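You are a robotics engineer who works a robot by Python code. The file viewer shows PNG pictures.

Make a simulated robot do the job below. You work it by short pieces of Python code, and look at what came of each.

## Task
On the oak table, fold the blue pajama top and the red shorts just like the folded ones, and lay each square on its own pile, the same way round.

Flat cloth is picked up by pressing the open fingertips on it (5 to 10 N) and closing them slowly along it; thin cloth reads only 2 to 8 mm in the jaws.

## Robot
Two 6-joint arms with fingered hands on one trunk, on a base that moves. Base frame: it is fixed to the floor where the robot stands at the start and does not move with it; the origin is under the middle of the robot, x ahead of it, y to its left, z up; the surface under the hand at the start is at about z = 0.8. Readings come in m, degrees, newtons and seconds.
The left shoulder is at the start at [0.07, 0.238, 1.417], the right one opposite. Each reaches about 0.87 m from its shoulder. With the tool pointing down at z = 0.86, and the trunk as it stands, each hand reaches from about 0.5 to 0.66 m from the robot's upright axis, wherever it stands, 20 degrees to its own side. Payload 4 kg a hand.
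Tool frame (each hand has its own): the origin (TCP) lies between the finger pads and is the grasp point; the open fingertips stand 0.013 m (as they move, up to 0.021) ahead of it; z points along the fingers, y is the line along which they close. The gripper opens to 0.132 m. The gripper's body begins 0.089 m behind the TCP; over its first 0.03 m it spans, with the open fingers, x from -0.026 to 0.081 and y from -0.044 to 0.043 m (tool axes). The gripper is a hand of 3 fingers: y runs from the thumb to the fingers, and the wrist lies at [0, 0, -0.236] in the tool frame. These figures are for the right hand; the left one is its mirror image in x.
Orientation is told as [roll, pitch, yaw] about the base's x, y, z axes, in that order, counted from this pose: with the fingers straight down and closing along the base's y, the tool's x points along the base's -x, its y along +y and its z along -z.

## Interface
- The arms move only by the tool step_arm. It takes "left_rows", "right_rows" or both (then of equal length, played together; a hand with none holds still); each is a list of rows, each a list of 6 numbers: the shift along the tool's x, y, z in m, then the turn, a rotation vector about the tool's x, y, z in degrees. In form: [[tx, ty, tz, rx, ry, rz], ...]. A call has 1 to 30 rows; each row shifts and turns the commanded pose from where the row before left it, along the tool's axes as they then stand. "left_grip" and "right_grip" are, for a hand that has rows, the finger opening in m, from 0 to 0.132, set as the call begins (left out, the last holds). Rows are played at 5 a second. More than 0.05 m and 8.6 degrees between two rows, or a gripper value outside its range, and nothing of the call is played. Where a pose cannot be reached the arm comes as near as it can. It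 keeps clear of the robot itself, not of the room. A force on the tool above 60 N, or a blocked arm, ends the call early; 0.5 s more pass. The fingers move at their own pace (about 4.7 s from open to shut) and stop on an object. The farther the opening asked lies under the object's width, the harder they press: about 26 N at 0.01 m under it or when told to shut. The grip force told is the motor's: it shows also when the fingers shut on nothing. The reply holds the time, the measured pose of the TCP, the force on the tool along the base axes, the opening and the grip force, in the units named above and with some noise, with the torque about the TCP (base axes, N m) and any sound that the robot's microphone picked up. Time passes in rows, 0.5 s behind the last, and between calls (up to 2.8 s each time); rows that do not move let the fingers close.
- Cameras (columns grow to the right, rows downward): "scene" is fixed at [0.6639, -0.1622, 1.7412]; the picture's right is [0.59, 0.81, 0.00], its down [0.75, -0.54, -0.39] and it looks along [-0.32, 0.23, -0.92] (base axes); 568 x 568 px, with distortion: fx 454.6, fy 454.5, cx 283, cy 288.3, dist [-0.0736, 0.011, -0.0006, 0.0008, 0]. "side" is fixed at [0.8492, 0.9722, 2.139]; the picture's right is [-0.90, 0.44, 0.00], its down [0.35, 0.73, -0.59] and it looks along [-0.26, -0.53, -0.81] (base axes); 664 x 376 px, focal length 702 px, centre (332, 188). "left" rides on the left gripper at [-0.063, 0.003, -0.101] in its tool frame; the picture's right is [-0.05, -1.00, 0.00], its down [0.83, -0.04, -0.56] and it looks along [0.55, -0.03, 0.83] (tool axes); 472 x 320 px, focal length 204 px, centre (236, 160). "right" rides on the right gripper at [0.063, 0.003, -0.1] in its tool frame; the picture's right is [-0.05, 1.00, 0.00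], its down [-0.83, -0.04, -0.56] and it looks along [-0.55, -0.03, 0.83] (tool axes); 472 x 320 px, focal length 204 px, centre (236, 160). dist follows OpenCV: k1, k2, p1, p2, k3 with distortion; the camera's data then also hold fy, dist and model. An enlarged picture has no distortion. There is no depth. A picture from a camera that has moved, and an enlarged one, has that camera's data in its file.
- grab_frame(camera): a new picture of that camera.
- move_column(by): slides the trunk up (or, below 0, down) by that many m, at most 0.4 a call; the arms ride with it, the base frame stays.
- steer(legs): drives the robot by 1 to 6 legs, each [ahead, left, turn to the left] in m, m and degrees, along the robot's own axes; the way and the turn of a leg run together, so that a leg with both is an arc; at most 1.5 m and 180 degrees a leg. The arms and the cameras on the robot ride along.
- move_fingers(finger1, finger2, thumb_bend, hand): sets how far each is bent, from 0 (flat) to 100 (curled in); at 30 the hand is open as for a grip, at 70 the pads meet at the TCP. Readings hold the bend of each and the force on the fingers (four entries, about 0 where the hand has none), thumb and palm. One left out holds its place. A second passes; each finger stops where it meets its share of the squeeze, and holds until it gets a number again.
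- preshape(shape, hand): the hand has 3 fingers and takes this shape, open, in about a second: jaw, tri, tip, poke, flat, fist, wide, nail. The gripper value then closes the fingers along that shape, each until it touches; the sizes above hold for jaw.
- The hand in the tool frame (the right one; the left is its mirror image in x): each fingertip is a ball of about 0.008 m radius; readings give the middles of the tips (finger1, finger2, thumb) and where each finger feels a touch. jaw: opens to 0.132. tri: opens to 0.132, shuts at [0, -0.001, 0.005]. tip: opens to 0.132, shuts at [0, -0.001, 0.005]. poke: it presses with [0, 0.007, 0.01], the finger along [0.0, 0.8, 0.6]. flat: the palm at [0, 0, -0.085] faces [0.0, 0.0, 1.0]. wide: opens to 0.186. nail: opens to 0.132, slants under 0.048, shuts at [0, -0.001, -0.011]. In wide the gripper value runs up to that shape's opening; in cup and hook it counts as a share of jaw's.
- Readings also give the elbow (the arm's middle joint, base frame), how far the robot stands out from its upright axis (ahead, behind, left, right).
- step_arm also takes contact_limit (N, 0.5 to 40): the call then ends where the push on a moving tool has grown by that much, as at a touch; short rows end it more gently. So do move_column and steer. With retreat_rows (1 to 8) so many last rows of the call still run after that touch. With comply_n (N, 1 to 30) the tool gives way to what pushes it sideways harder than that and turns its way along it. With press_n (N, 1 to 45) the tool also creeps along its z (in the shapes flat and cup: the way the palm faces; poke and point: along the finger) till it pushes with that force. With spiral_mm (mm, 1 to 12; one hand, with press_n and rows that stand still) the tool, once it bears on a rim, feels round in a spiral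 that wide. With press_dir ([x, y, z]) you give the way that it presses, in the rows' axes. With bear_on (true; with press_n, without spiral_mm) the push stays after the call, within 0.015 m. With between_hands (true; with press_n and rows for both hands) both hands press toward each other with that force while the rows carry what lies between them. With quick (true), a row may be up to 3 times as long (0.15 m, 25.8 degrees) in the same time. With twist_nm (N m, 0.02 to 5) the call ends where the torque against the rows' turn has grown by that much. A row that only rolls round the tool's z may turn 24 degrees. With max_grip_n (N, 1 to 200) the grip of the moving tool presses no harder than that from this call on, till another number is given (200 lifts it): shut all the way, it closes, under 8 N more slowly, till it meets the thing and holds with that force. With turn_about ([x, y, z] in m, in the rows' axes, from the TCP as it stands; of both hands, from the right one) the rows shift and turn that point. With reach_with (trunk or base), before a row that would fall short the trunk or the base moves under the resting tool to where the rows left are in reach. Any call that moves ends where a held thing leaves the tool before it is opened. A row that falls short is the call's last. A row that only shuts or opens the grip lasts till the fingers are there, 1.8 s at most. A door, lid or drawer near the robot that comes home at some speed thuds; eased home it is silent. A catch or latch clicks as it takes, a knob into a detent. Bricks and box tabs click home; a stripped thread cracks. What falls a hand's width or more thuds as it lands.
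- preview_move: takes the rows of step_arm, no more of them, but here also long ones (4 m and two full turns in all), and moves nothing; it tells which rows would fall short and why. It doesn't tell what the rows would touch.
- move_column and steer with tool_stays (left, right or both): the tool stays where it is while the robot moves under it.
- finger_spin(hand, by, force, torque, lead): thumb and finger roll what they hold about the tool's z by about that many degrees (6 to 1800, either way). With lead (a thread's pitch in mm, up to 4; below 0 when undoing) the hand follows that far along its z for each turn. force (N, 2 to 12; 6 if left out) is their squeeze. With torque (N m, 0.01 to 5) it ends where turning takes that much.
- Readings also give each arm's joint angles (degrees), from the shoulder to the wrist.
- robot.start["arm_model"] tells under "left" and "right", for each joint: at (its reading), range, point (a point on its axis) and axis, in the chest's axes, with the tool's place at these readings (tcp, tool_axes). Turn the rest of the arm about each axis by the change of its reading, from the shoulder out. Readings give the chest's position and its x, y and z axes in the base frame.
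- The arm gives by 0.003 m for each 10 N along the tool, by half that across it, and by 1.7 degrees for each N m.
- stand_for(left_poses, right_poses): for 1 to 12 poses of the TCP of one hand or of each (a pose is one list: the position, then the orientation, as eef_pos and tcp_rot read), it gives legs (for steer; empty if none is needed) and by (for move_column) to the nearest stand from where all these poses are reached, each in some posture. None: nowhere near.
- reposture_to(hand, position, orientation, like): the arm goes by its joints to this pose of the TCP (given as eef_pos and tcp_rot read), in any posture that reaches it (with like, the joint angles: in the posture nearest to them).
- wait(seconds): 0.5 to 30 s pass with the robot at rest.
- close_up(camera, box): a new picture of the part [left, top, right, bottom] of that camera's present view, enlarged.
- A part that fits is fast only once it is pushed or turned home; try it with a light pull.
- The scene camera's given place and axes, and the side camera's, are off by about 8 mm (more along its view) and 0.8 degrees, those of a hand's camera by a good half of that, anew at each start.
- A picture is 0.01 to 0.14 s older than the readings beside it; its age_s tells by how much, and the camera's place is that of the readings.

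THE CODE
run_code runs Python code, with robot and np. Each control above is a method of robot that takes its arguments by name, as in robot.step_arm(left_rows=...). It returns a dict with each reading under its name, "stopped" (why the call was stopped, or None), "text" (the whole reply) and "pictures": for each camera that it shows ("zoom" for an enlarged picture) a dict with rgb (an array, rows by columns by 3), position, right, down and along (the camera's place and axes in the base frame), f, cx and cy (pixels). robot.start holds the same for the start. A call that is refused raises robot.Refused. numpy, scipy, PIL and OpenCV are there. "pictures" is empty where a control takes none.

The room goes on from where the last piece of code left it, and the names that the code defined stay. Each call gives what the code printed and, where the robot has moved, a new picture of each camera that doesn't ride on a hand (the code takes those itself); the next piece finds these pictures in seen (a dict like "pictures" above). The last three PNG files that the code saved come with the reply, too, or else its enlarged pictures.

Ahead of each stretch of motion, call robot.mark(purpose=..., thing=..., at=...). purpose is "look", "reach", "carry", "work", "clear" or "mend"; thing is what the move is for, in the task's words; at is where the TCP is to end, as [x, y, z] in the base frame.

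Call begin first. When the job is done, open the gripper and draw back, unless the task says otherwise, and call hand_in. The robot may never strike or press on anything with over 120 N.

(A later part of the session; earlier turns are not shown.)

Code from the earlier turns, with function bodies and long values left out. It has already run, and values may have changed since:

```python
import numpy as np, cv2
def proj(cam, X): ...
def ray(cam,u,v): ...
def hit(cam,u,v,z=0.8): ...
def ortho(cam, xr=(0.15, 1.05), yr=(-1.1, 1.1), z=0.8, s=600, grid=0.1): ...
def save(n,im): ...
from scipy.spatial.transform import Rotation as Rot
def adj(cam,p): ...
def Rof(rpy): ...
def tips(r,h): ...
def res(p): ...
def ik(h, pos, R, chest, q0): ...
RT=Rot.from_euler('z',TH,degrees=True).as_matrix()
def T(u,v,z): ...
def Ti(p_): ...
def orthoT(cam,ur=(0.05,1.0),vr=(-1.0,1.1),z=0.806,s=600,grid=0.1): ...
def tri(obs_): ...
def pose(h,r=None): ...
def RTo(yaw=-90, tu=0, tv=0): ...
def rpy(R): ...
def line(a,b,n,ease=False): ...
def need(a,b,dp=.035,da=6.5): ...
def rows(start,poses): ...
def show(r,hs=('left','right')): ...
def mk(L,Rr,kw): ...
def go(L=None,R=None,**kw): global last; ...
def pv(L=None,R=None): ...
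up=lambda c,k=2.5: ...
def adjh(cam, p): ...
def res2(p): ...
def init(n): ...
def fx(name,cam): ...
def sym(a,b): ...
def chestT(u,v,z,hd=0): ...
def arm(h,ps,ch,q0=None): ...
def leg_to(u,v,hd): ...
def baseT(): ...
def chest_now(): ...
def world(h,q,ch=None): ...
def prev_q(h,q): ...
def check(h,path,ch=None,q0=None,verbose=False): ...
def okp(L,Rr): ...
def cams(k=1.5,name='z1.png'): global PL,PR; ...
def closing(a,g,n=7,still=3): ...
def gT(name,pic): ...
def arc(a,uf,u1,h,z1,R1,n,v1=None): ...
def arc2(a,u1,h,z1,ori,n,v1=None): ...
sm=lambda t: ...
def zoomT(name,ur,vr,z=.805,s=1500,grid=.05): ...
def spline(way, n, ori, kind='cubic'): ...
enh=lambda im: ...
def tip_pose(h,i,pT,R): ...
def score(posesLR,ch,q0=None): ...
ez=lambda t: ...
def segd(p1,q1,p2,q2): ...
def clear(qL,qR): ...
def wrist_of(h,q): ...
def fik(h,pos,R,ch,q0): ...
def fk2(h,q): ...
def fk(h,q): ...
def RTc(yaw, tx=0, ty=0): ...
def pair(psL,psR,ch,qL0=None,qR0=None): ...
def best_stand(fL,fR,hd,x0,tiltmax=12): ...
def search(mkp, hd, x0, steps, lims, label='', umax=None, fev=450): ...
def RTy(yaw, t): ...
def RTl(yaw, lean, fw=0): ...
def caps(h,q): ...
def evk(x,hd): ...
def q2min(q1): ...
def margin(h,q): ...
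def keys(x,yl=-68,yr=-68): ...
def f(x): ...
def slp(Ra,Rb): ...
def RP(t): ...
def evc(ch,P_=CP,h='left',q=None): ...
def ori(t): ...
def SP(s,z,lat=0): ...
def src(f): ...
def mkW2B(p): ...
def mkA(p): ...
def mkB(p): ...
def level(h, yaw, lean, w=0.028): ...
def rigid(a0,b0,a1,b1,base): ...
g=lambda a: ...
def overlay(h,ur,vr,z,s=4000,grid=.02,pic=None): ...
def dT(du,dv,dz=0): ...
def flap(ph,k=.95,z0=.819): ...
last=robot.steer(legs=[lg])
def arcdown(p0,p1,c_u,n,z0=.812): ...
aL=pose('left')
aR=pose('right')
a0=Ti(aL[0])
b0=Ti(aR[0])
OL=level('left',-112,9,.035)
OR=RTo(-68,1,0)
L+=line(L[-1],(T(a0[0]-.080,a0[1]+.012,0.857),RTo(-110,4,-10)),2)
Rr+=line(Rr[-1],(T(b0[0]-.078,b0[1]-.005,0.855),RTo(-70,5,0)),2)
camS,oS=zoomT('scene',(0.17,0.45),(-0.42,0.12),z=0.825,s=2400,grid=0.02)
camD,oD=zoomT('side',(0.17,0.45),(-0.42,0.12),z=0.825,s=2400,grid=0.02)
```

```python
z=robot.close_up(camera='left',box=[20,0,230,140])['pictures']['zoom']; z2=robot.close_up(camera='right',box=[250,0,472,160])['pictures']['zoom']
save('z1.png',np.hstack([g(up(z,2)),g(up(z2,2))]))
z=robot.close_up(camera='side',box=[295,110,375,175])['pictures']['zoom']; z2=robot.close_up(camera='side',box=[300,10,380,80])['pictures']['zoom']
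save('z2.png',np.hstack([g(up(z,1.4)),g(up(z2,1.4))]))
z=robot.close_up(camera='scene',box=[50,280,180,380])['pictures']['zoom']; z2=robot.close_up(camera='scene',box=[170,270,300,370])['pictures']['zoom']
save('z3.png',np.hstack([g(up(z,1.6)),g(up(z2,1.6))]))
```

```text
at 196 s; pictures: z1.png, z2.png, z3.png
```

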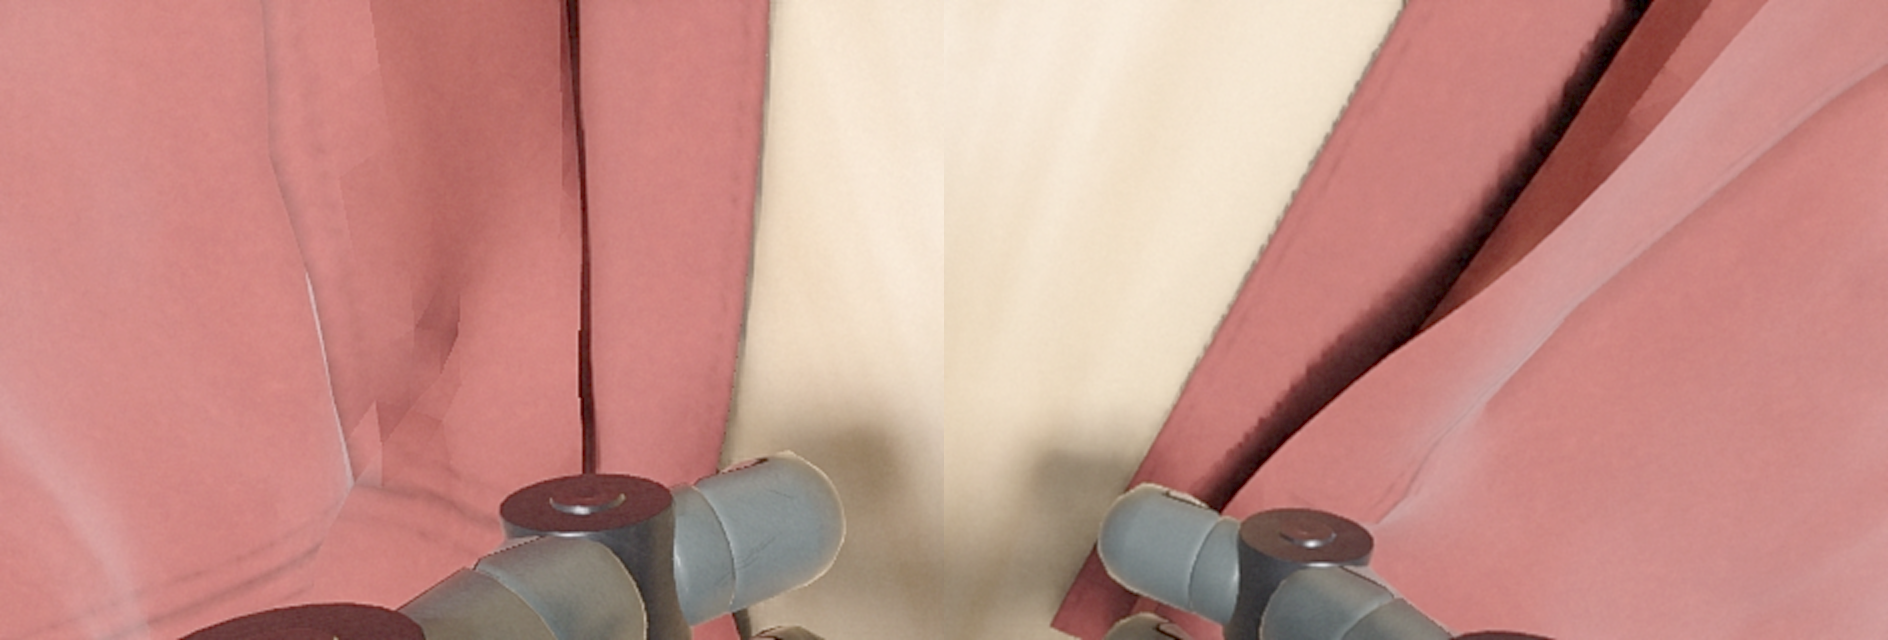

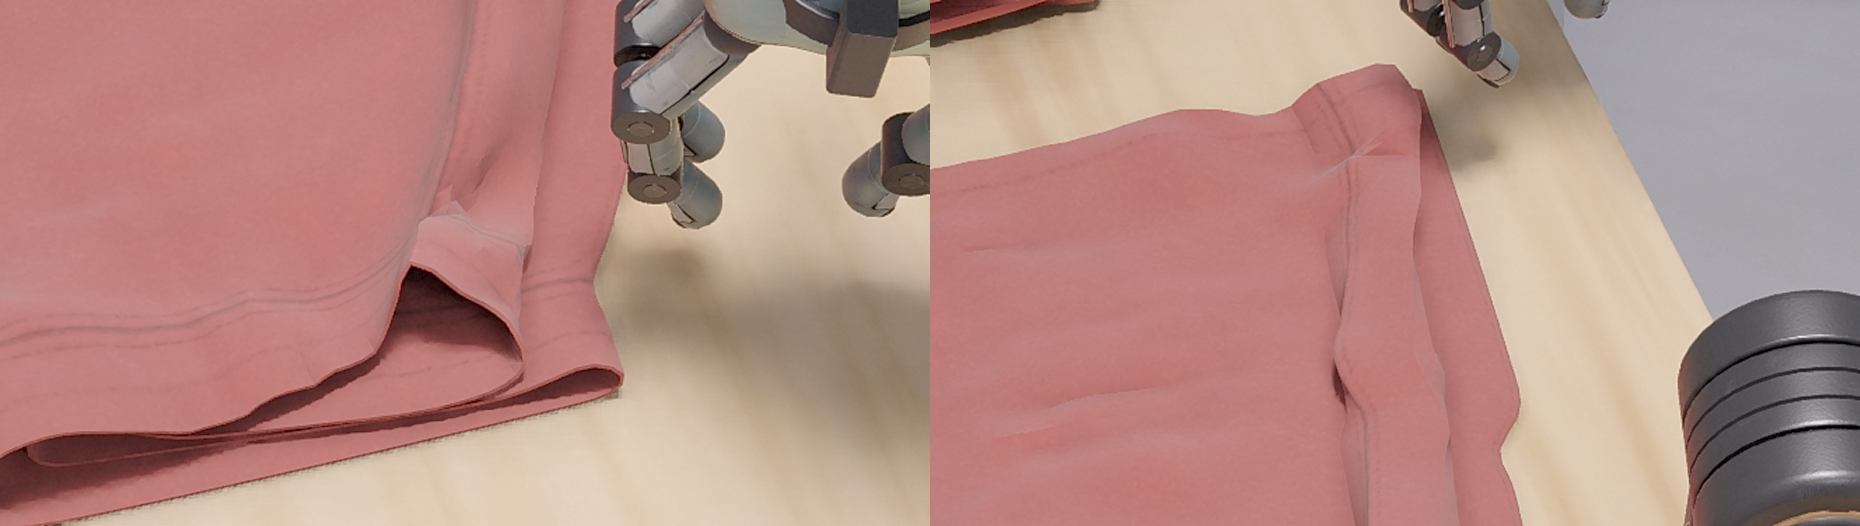

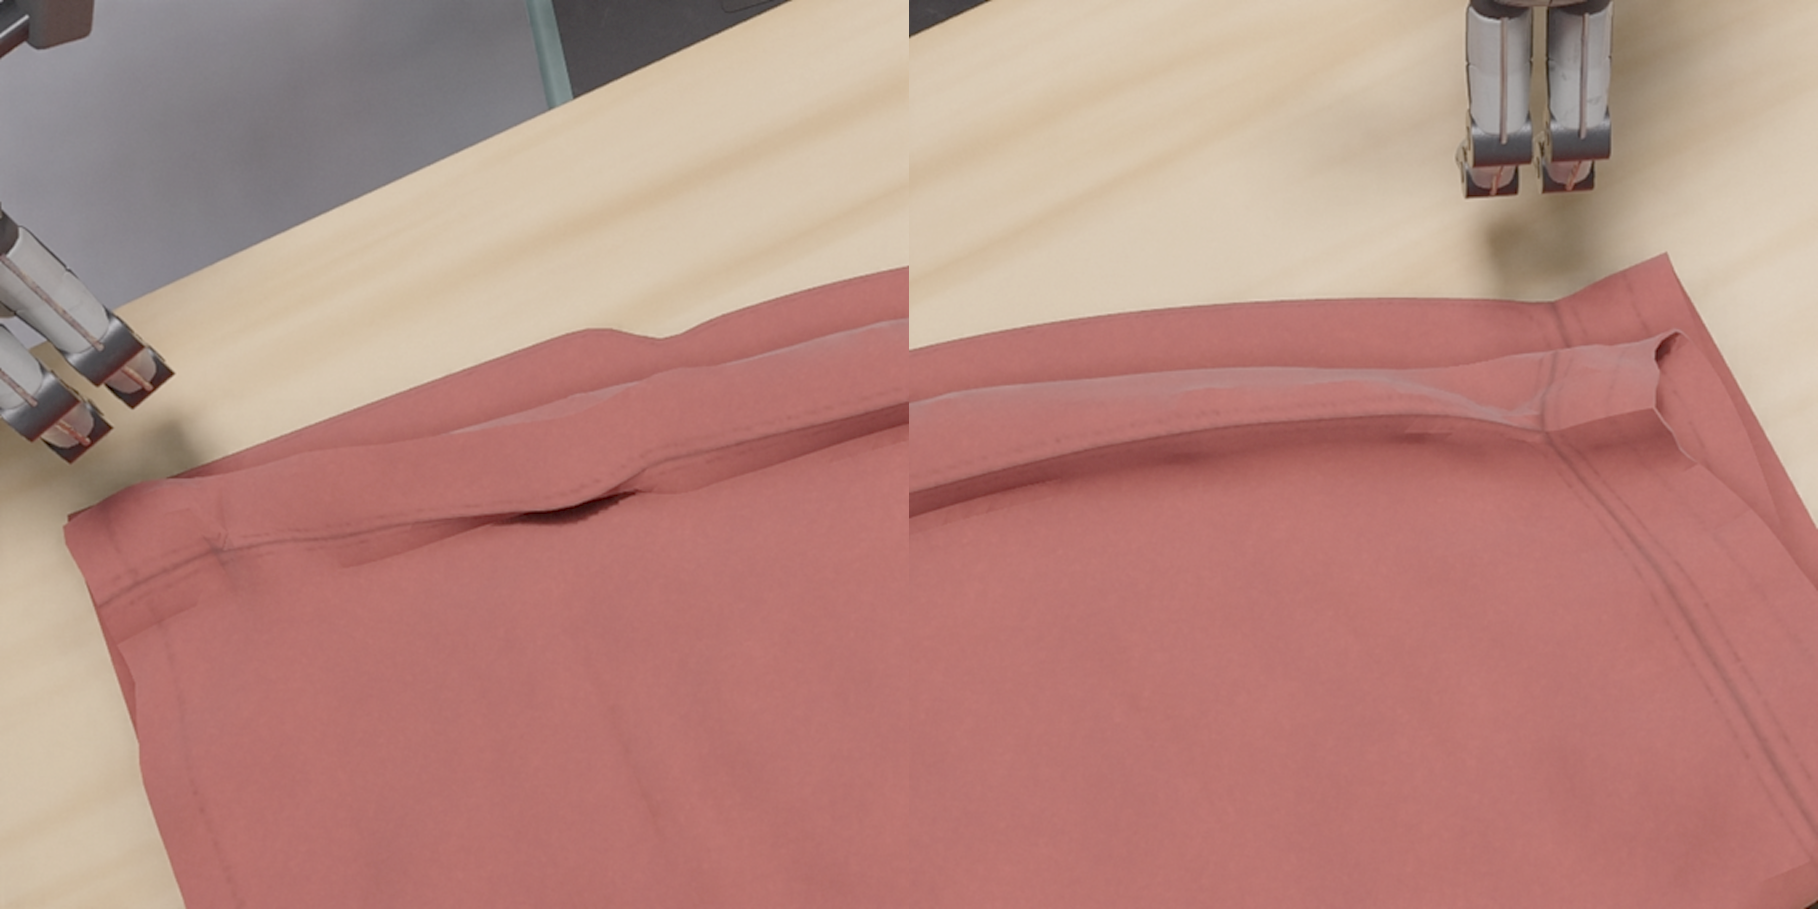

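```python
ch=chest_now()
for ln in [15,20,25,30]:
    for yw in [-90,-80,-100]:
        out=[]
        for p,tu in [((0.277,-0.228,0.822),0),((0.25,-0.228,0.875),15),((0.222,-0.228,0.828),25)]:
            R_=Rot.from_rotvec(RT@np.radians([0,-tu,0])).as_matrix()@level('right',yw,-ln,.03)
            q,e=fik('right',T(*p),R_,ch,last['right_joint angles']); m=margin('right',q); out.append((round(float(m.min()),1),int(m.argmin()+1)))
        print('R',ln,yw,out)
for ln in [0,6,12]:
    out=[]
    for p,tu in [((0.373,0.06,0.83),0),((0.355,0.066,0.865),15),((0.332,0.07,0.828),25)]:
        R_=Rot.from_rotvec(RT@np.radians([0,-tu,0])).as_matrix()@level('left',-100,ln,.035)
        q,e=fik('left',T(*p),R_,ch,last['left_joint angles']); m=margin('left',q); out.append((round(float(m.min()),1),int(m.argmin()+1)))
    print('L',ln,out)
```

```text
R 15 -90 [(-5.6, 2), (-10.7, 2), (-8.4, 2)]
R 15 -80 [(-4.8, 2), (-9.6, 2), (-7.7, 2)]
R 15 -100 [(-6.7, 2), (-12.4, 2), (-9.6, 2)]
R 20 -90 [(-2.1, 2), (-4.9, 2), (-2.3, 2)]
R 20 -80 [(-1.3, 2), (-3.8, 2), (-1.6, 2)]
R 20 -100 [(-3.4, 2), (-6.7, 2), (-3.6, 2)]
R 25 -90 [(1.4, 2), (0.6, 2), (3.3, 2)]
R 25 -80 [(2.1, 2), (1.5, 2), (3.9, 2)]
R 25 -100 [(0.0, 2), (-1.2, 2), (1.8, 2)]
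R 30 -90 [(4.6, 2), (5.6, 2), (8.2, 2)]
R 30 -80 [(5.3, 2), (6.4, 2), (8.7, 2)]
R 30 -100 [(3.3, 2), (3.8, 2), (6.6, 2)]
L 0 [(5.7, 2), (1.1, 2), (-1.2, 2)]
L 6 [(9.2, 2), (6.5, 2), (4.7, 2)]
L 12 [(12.7, 2), (12.0, 2), (10.9, 2)]
at 196 s; pictures: none, as the robot has not moved
```

```python
OL=level('left',-100,8,.028); OR=level('right',-85,-28,.028)
def thumb_pose(pT,R_,w=.028): return (T(*pT)-R_@np.array([0,-w/2-.009,.004]),R_)
gL=thumb_pose((0.349,0.050,0.825),OL); gR=thumb_pose((0.259,-0.236,0.819),OR)
aL=pose('left');aR=pose('right'); eL=Ti(gL[0]); eR=Ti(gR[0]); n=10
fl=slp(aL[1],OL); fr=slp(aR[1],OR)
L=spline([Ti(aL[0]),(0.32,0.06,0.875),(eL[0]-.006,eL[1],0.862),eL],n,lambda t:fl(t/.8),'pchip')+[gL]
Rr=spline([Ti(aR[0]),(0.225,-0.29,0.868),(eR[0]-.005,eR[1]-.005,0.85),eR],n,lambda t:fr(t/.75),'pchip')+[gR]
check('left',L);check('right',Rr)
robot.mark(purpose='mend',thing='red shorts',at=gL[0].tolist())
if okp(L,Rr):
    go(L,Rr,left_grip=.028,right_grip=.028); cams()
    print([[Ti(t_).round(3).tolist() for t_ in tips(last,h)] for h in ['left','right']])
    z=robot.close_up(camera='side',box=[295,110,375,175])['pictures']['zoom']; z2=robot.close_up(camera='side',box=[300,20,380,90])['pictures']['zoom']
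    save('z2.png',np.hstack([g(up(z,1.4)),g(up(z2,1.4))]))
```

```text
left margin (3.2, 2, 6) bad [] end [  19.   -2.    0.   86.    7. -102.    1.]
right margin (2.0, 1, 6) bad [] end [ 11.  -4.   0.  92.  26. -98.  -6.]
every row is in reach
t 198.7 stopped None base [-0.1861, -0.036, -17.3] chest [-0.183, -0.0355, 1.3015]
left T [0.371  0.0465 0.83  ] rpy [3.4, -7.8, -108.1] F [-0.7, -0.1, 0.3] w 0.0282 gf 0.1 q [18.1, -1.6, 0.0, 88.1, 6.5, -102.5, 1.7] ff [0.0, 0.1, 0.1, 0.1, 0.1, 0.1]
right T [ 0.2814 -0.2382  0.8254] rpy [9.2, 27.8, -93.6] F [-1.3, 0.3, -0.1] w 0.0275 gf 0.1 q [10.2, -3.9, 0.0, 92.6, 25.4, -98.6, -6.4] ff [0.0, 0.0, 0.1, 0.0, 0.0, 0.0]
[[[0.391, 0.03, 0.827], [0.394, 0.053, 0.824], [0.348, 0.05, 0.825]], [[0.303, -0.226, 0.829], [0.304, -0.245, 0.818], [0.259, -0.236, 0.818]]]
at 199 s; pictures: scene, side, z1.png, z2.png
```

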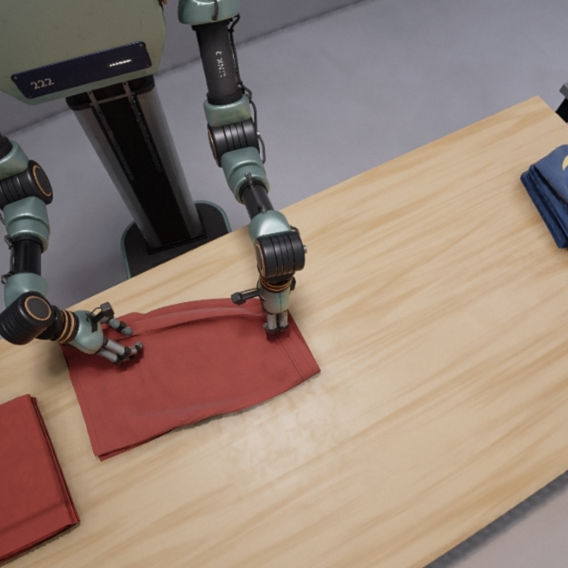

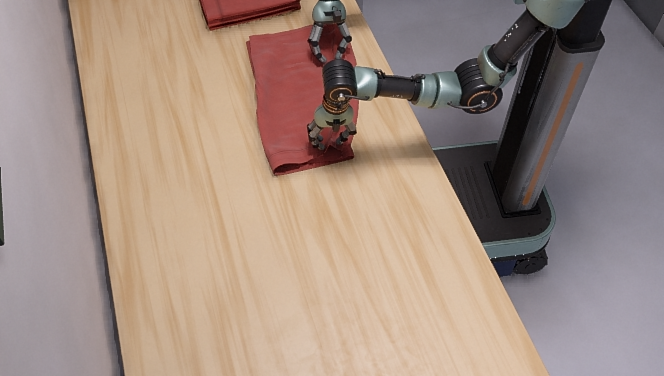

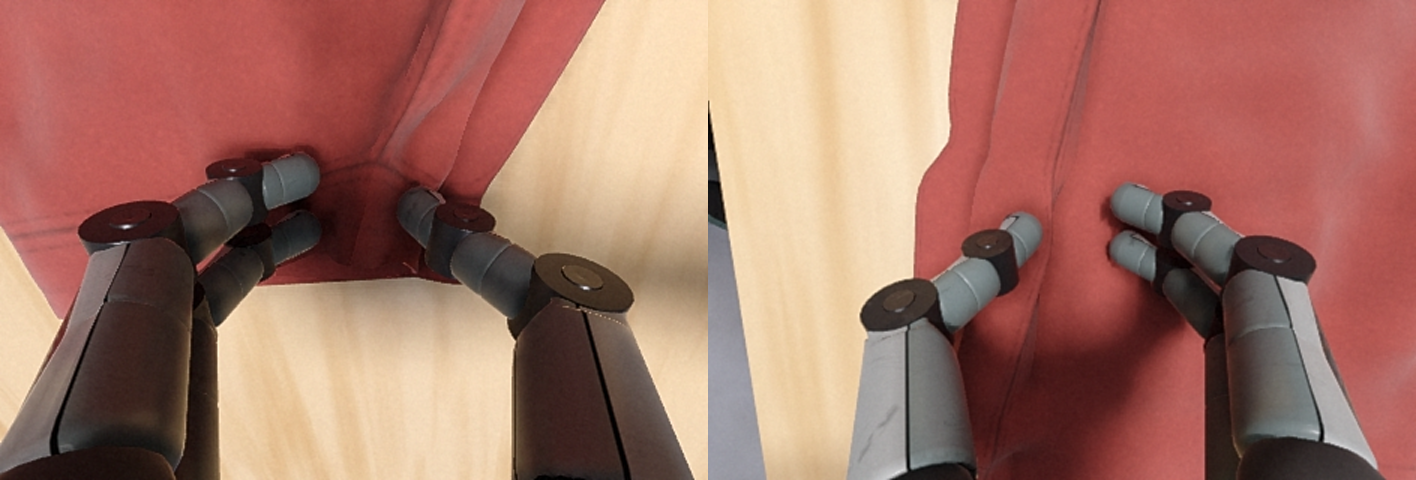

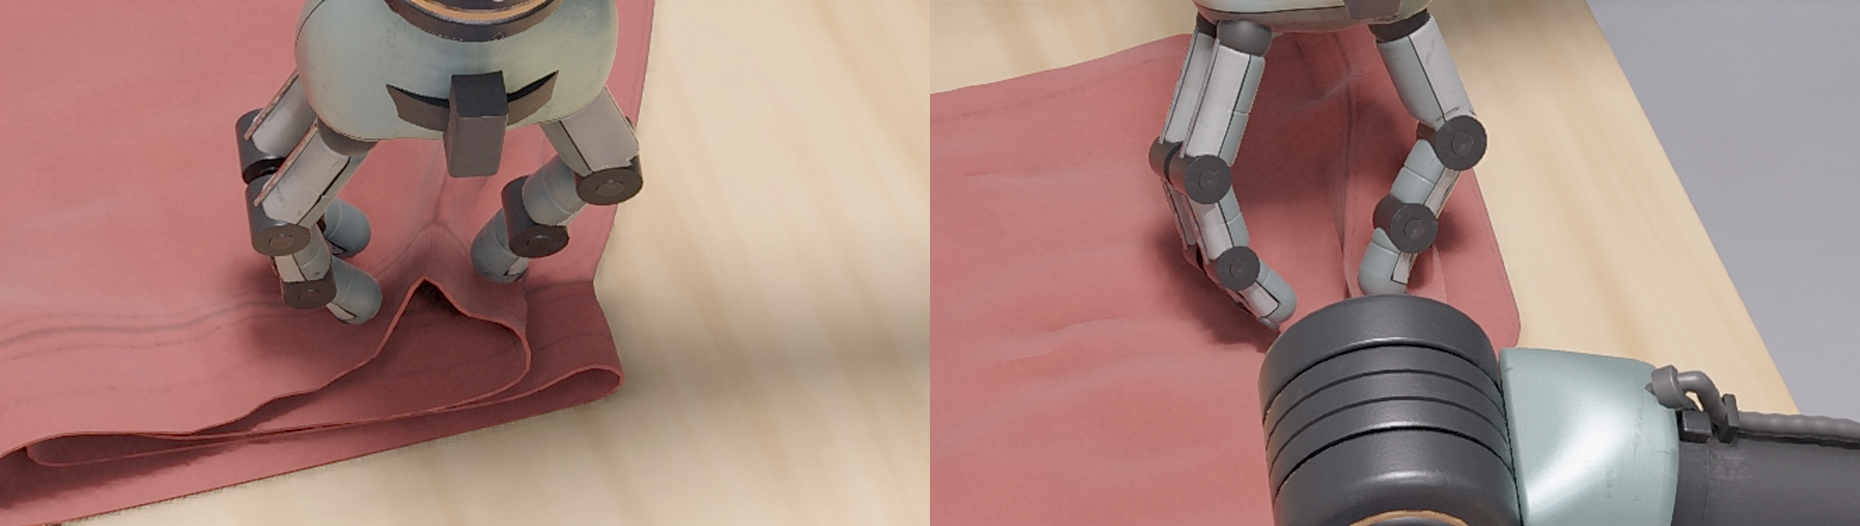

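```python
aL=pose('left');aR=pose('right')
go(closing(aL,(aL[0]+dT(-.010,.002,-.002),aL[1]),6,2),closing(aR,(aR[0]+dT(-.016,-.001,-.003),aR[1]),6,2),left_grip=0,right_grip=0)
print([[Ti(t_).round(3).tolist() for t_ in tips(last,h)] for h in ['left','right']])
cams()
z=robot.close_up(camera='side',box=[295,110,375,175])['pictures']['zoom']; z2=robot.close_up(camera='side',box=[300,20,380,90])['pictures']['zoom']
save('z2.png',np.hstack([g(up(z,1.4)),g(up(z2,1.4))]))
```

```text
t 200.8 stopped None base [-0.1861, -0.036, -17.3] chest [-0.1831, -0.0353, 1.3015]
left T [0.3608 0.0485 0.8283] rpy [3.4, -7.8, -108.1] F [-0.7, -0.1, -0.1] w 0.0 gf 26.2 q [16.2, -1.6, 0.0, 90.4, 6.5, -103.0, 1.7] ff [0.1, 0.1, 0.0, 0.1, 0.1, 0.0]
right T [ 0.2662 -0.2394  0.8233] rpy [9.4, 27.7, -93.5] F [0.6, 0.1, 1.8] w 0.0 gf 25.9 q [7.5, -3.5, 0.0, 95.6, 25.9, -98.9, -6.4] ff [0.0, 0.0, 0.0, 0.1, 0.1, 0.1]
[[[0.365, 0.035, 0.824], [0.369, 0.058, 0.82], [0.354, 0.049, 0.822]], [[0.263, -0.227, 0.826], [0.274, -0.246, 0.813], [0.262, -0.238, 0.819]]]
at 201 s; pictures: scene, side, z1.png, z2.png
```

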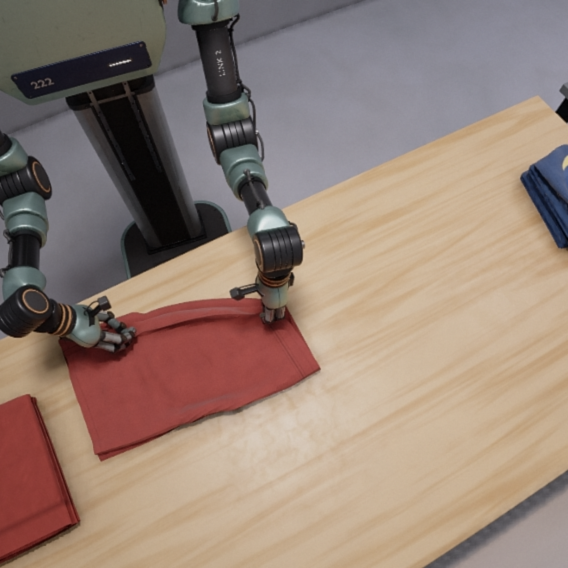

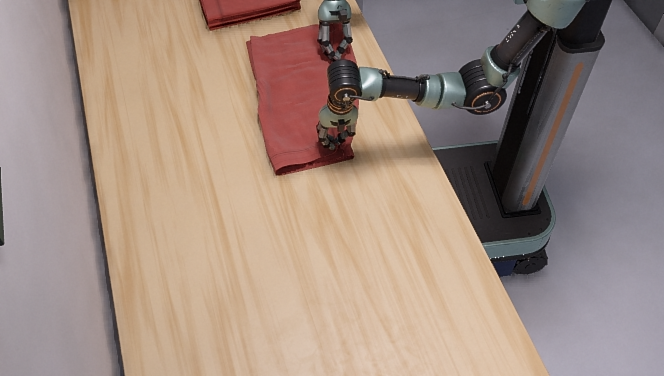

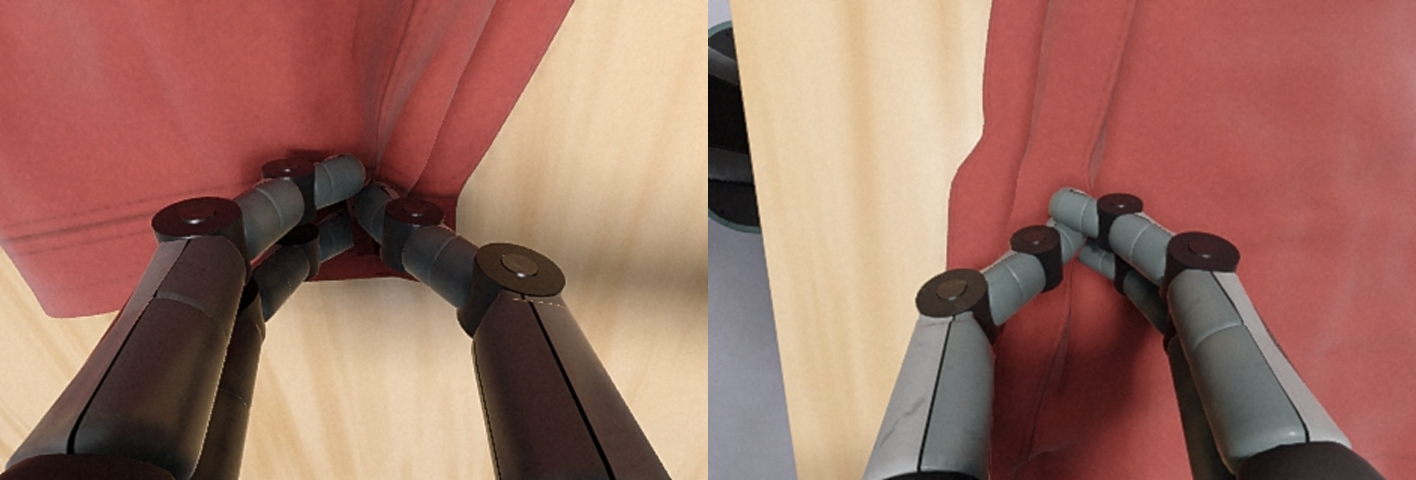

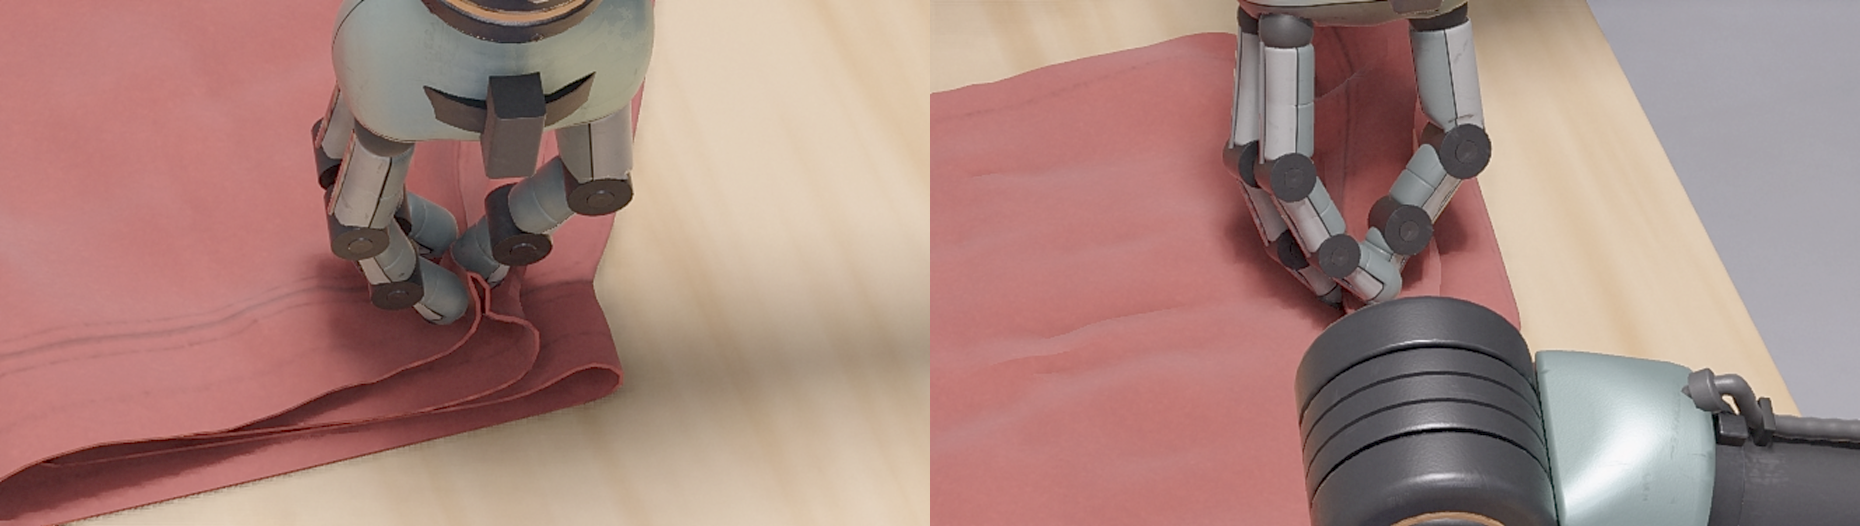

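```python
cam,o=zoomT('scene',(0.15,0.65),(-0.5,0.2),z=0.808,s=1500,grid=0.05); save('o1.png',o)
z=robot.close_up(camera='right',box=[170,70,320,220])['pictures']['zoom']; z2=robot.close_up(camera='scene',box=[85,295,165,375])['pictures']['zoom']
save('z2.png',np.hstack([g(up(z,2))[:568*1],g(up(z2,1))]))
```

```text
at 201 s; pictures: o1.png, z2.png
```

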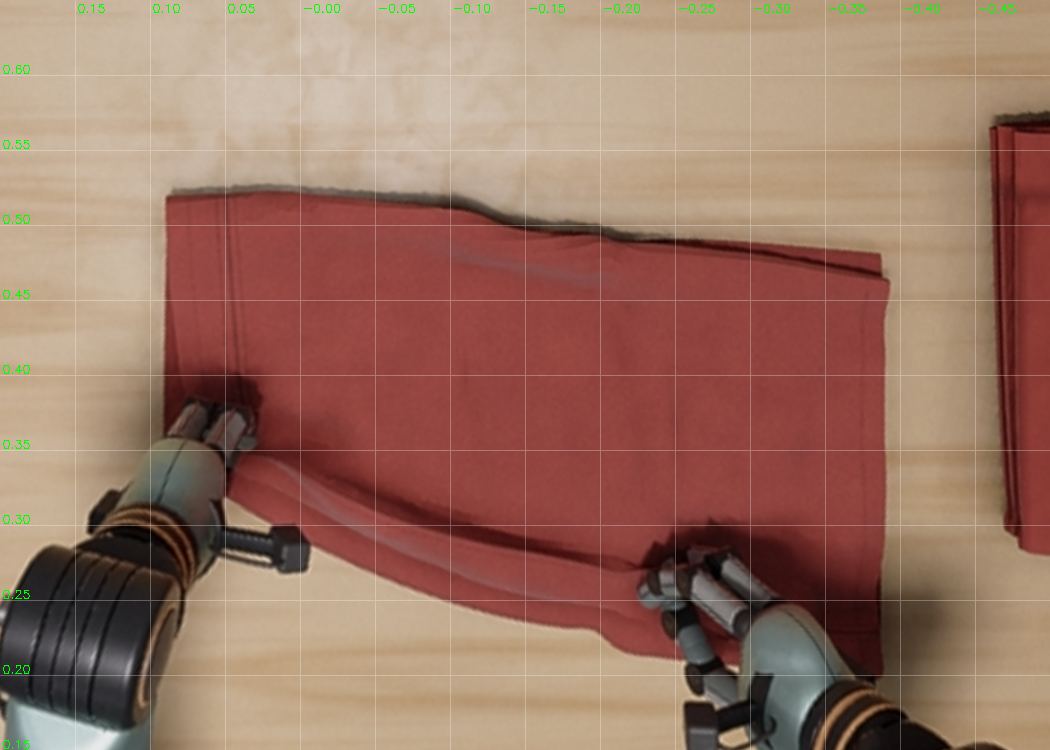

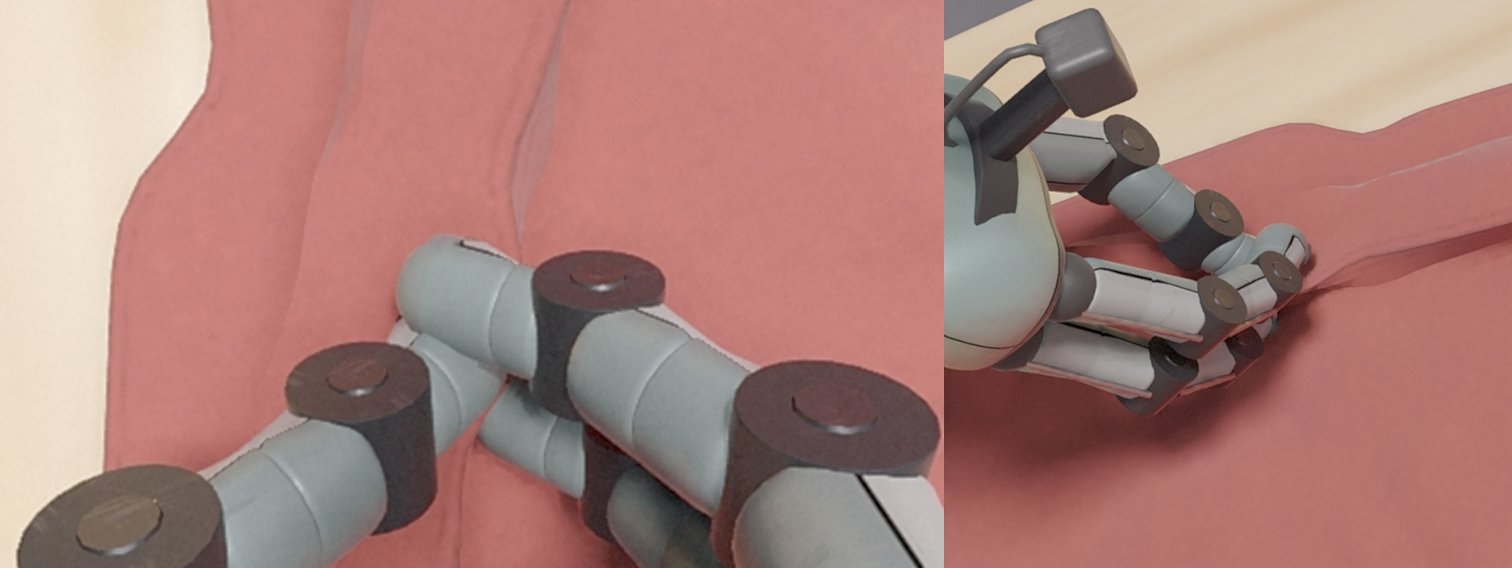

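```python
def tilt(R_,tu=0,tv=0): return Rot.from_rotvec(RT@np.radians([tv,-tu,0])).as_matrix()@R_
aL=pose('left');aR=pose('right')
L=line(aL,(T(0.362,0.050,0.872),tilt(aL[1],12)),4); Rr=line(aR,(T(0.257,-0.240,0.878),tilt(aR[1],14,3)),4)
check('left',L);check('right',Rr)
robot.mark(purpose='mend',thing='red shorts',at=L[-1][0].tolist())
if okp(L,Rr):
    go(L,Rr); cams()
    cam,o=zoomT('scene',(0.15,0.65),(-0.5,0.2),z=0.808,s=1500,grid=0.05); save('o1.png',o)
    z=robot.close_up(camera='side',box=[215,0,400,190])['pictures']['zoom']; save('z2.png',g(up(z,1.6)))
```

```text
left margin (5.4, 3, 2) bad [] end [  10.   -4.    0.  105.    2. -100.   -1.]
right margin (6.4, 0, 2) bad [] end [ -1.   0.   0. 111.  34. -93.  -7.]
every row is in reach
t 202.2 stopped None base [-0.1862, -0.0359, -17.3] chest [-0.1835, -0.0356, 1.3015]
left T [0.3621 0.0498 0.8712] rpy [15.5, -5.9, -109.6] F [-0.9, 0.3, -0.8] w 0.0 gf 25.8 q [9.7, -3.1, 0.0, 105.6, 3.2, -99.8, -0.2] ff [0.0, 0.0, 0.1, 0.1, 0.0, 0.0]
right T [ 0.256  -0.2401  0.8771] rpy [25.4, 29.0, -85.8] F [-0.6, 0.5, -1.6] w 0.0 gf 25.8 q [-0.9, 0.4, 0.0, 111.7, 34.9, -93.2, -7.4] ff [0.1, 0.1, 0.0, 0.0, 0.1, 0.0]
at 202 s; pictures: scene, side, z1.png, o1.png, z2.png
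```

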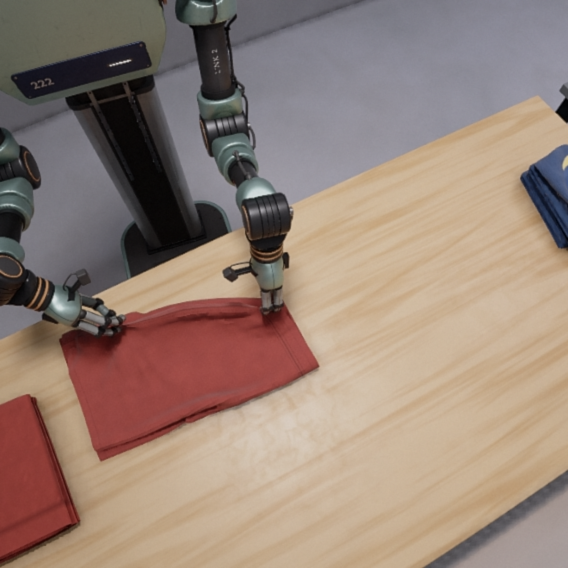

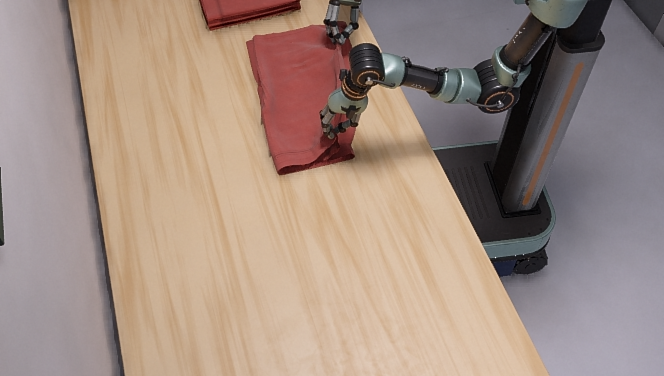

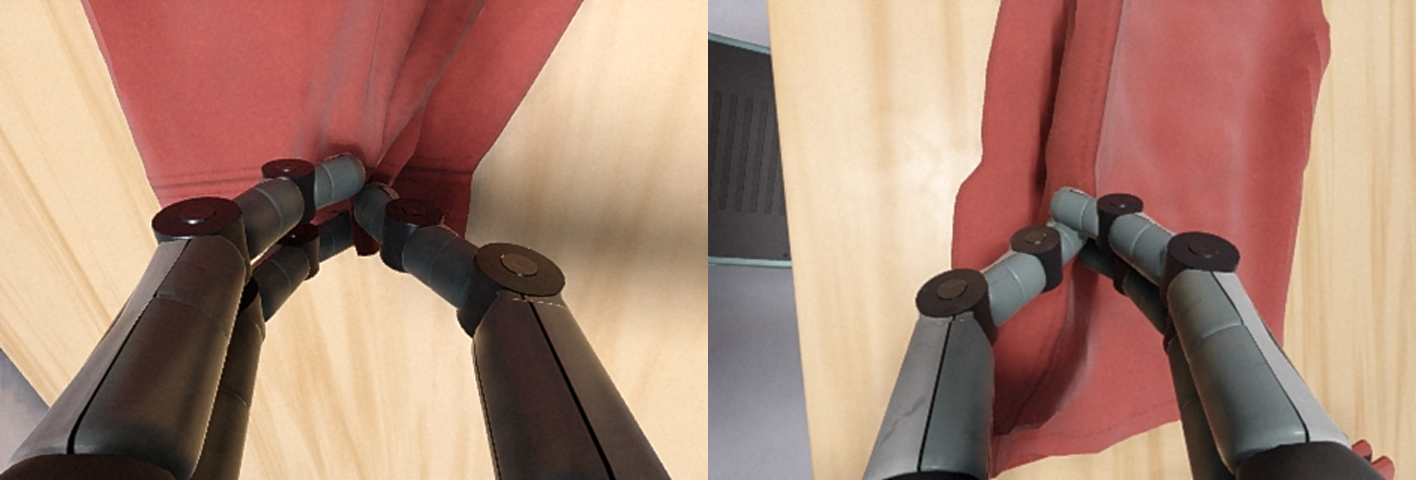

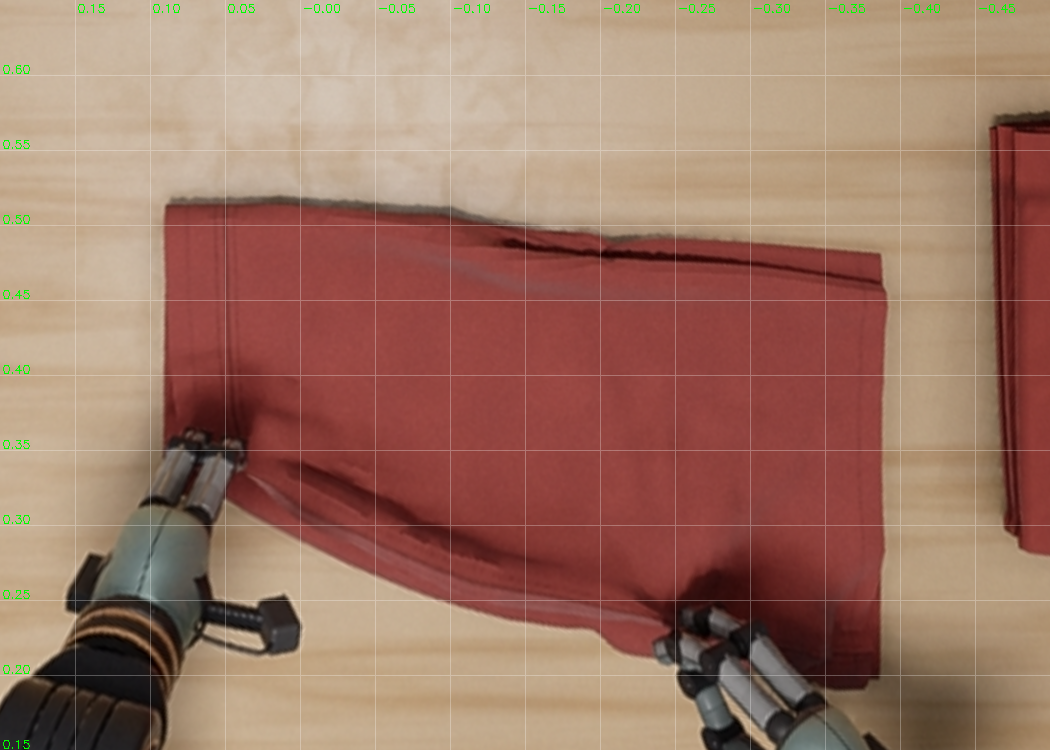

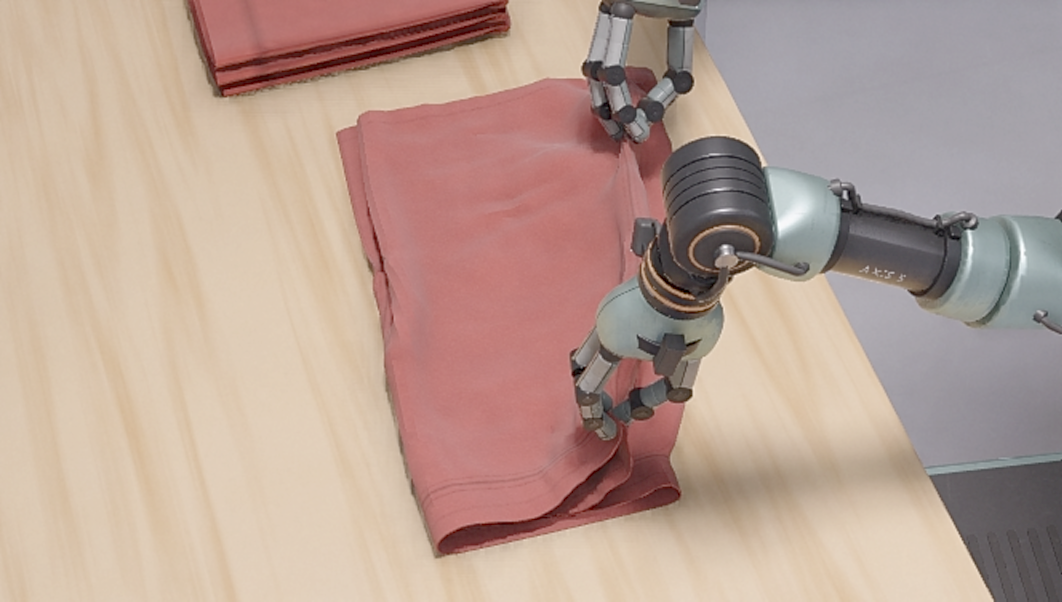

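```python
aL=pose('left');aR=pose('right')
L=line(aL,(T(0.346,0.053,0.829),tilt(aL[1],14,-4)),4); Rr=line(aR,(T(0.235,-0.240,0.829),tilt(aR[1],8,0)),4)
check('left',L);check('right',Rr)
robot.mark(purpose='mend',thing='red shorts',at=L[-1][0].tolist())
if okp(L,Rr):
    go(L,Rr)
    aL=pose('left');aR=pose('right')
    L=line(aL,(aL[0]+dT(-.004,0,.003),aL[1]),4); Rr=line(aR,(aR[0]+dT(-.004,0,.003),aR[1]),4)
    L+=line(L[-1],(aL[0]+dT(-.045,.004,.004),tilt(aL[1],-10,-3)),3); Rr+=line(Rr[-1],(aR[0]+dT(-.04,-.003,.006),tilt(aR[1],-6)),3)
    L+=line(L[-1],(aL[0]+dT(-.06,.02,.05),tilt(aL[1],-8,-3)),2); Rr+=line(Rr[-1],(aR[0]+dT(-.055,-.04,.05),tilt(aR[1],-6,-5)),2)
    check('left',L);check('right',Rr)
    robot.mark(purpose='clear',thing='red shorts',at=L[-1][0].tolist())
    if okp(L,Rr): go(L,Rr,left_grip=.03,right_grip=.03)
    cams()
    cam,o=zoomT('scene',(0.15,0.65),(-0.5,0.2),z=0.808,s=1500,grid=0.05); save('o1.png',o)
    z=robot.close_up(camera='side',box=[215,0,400,190])['pictures']['zoom']; save('z2.png',g(up(z,1.6)))
```

```text
left margin (6.0, 0, 2) bad [] end [ -5.  -2.   0. 110.   7. -75.  -3.]
right margin (10.0, 0, 2) bad [] end [-11.   2.   0. 110.  39. -77. -18.]
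every row is in reach
t 203.7 stopped None base [-0.1861, -0.0359, -17.3] chest [-0.1841, -0.0352, 1.3015]
left T [0.3465 0.0536 0.8298] rpy [29.9, -6.6, -111.3] F [-1.5, -0.2, 0.5] w 0.0 gf 26.1 q [-5.3, -1.9, 0.0, 110.6, 6.2, -75.7, -2.5] ff [0.0, 0.0, 0.1, 0.0, 0.0, 0.1]
right T [ 0.2354 -0.2402  0.829 ] rpy [34.2, 26.8, -81.6] F [-0.2, 0.4, -0.8] w 0.0 gf 26.2 q [-10.7, 2.2, 0.0, 110.2, 38.4, -77.0, -18.0] ff [0.0, 0.0, 0.1, 0.1, 0.0, 0.0]
left margin (6.8, 3, 2) bad [] end [ -8.   6.   0. 124.  17. -93.   6.]
right margin (11.3, 0, 2) bad [] end [-14.  14.   0. 125.  41. -88.  -4.]
every row is in reach
t 206.1 stopped None base [-0.1861, -0.0359, -17.3] chest [-0.185, -0.0353, 1.3015]
left T [0.2856 0.0733 0.8789] rpy [22.8, -11.5, -110.0] F [-0.6, -0.1, -0.2] w 0.0299 gf 0.1 q [-9.1, 6.4, 0.0, 125.1, 17.0, -92.2, 6.4] ff [0.0, 0.0, 0.0, 0.0, 0.1, 0.0]
right T [ 0.1795 -0.2802  0.8791] rpy [26.5, 23.6, -84.8] F [-0.7, 0.1, -1.2] w 0.0315 gf 0.1 q [-14.6, 13.9, 0.0, 125.6, 41.5, -87.5, -4.3] ff [0.0, 0.1, 0.1, 0.0, 0.1, 0.0]
at 206 s; pictures: scene, side, z1.png, o1.png, z2.png
```

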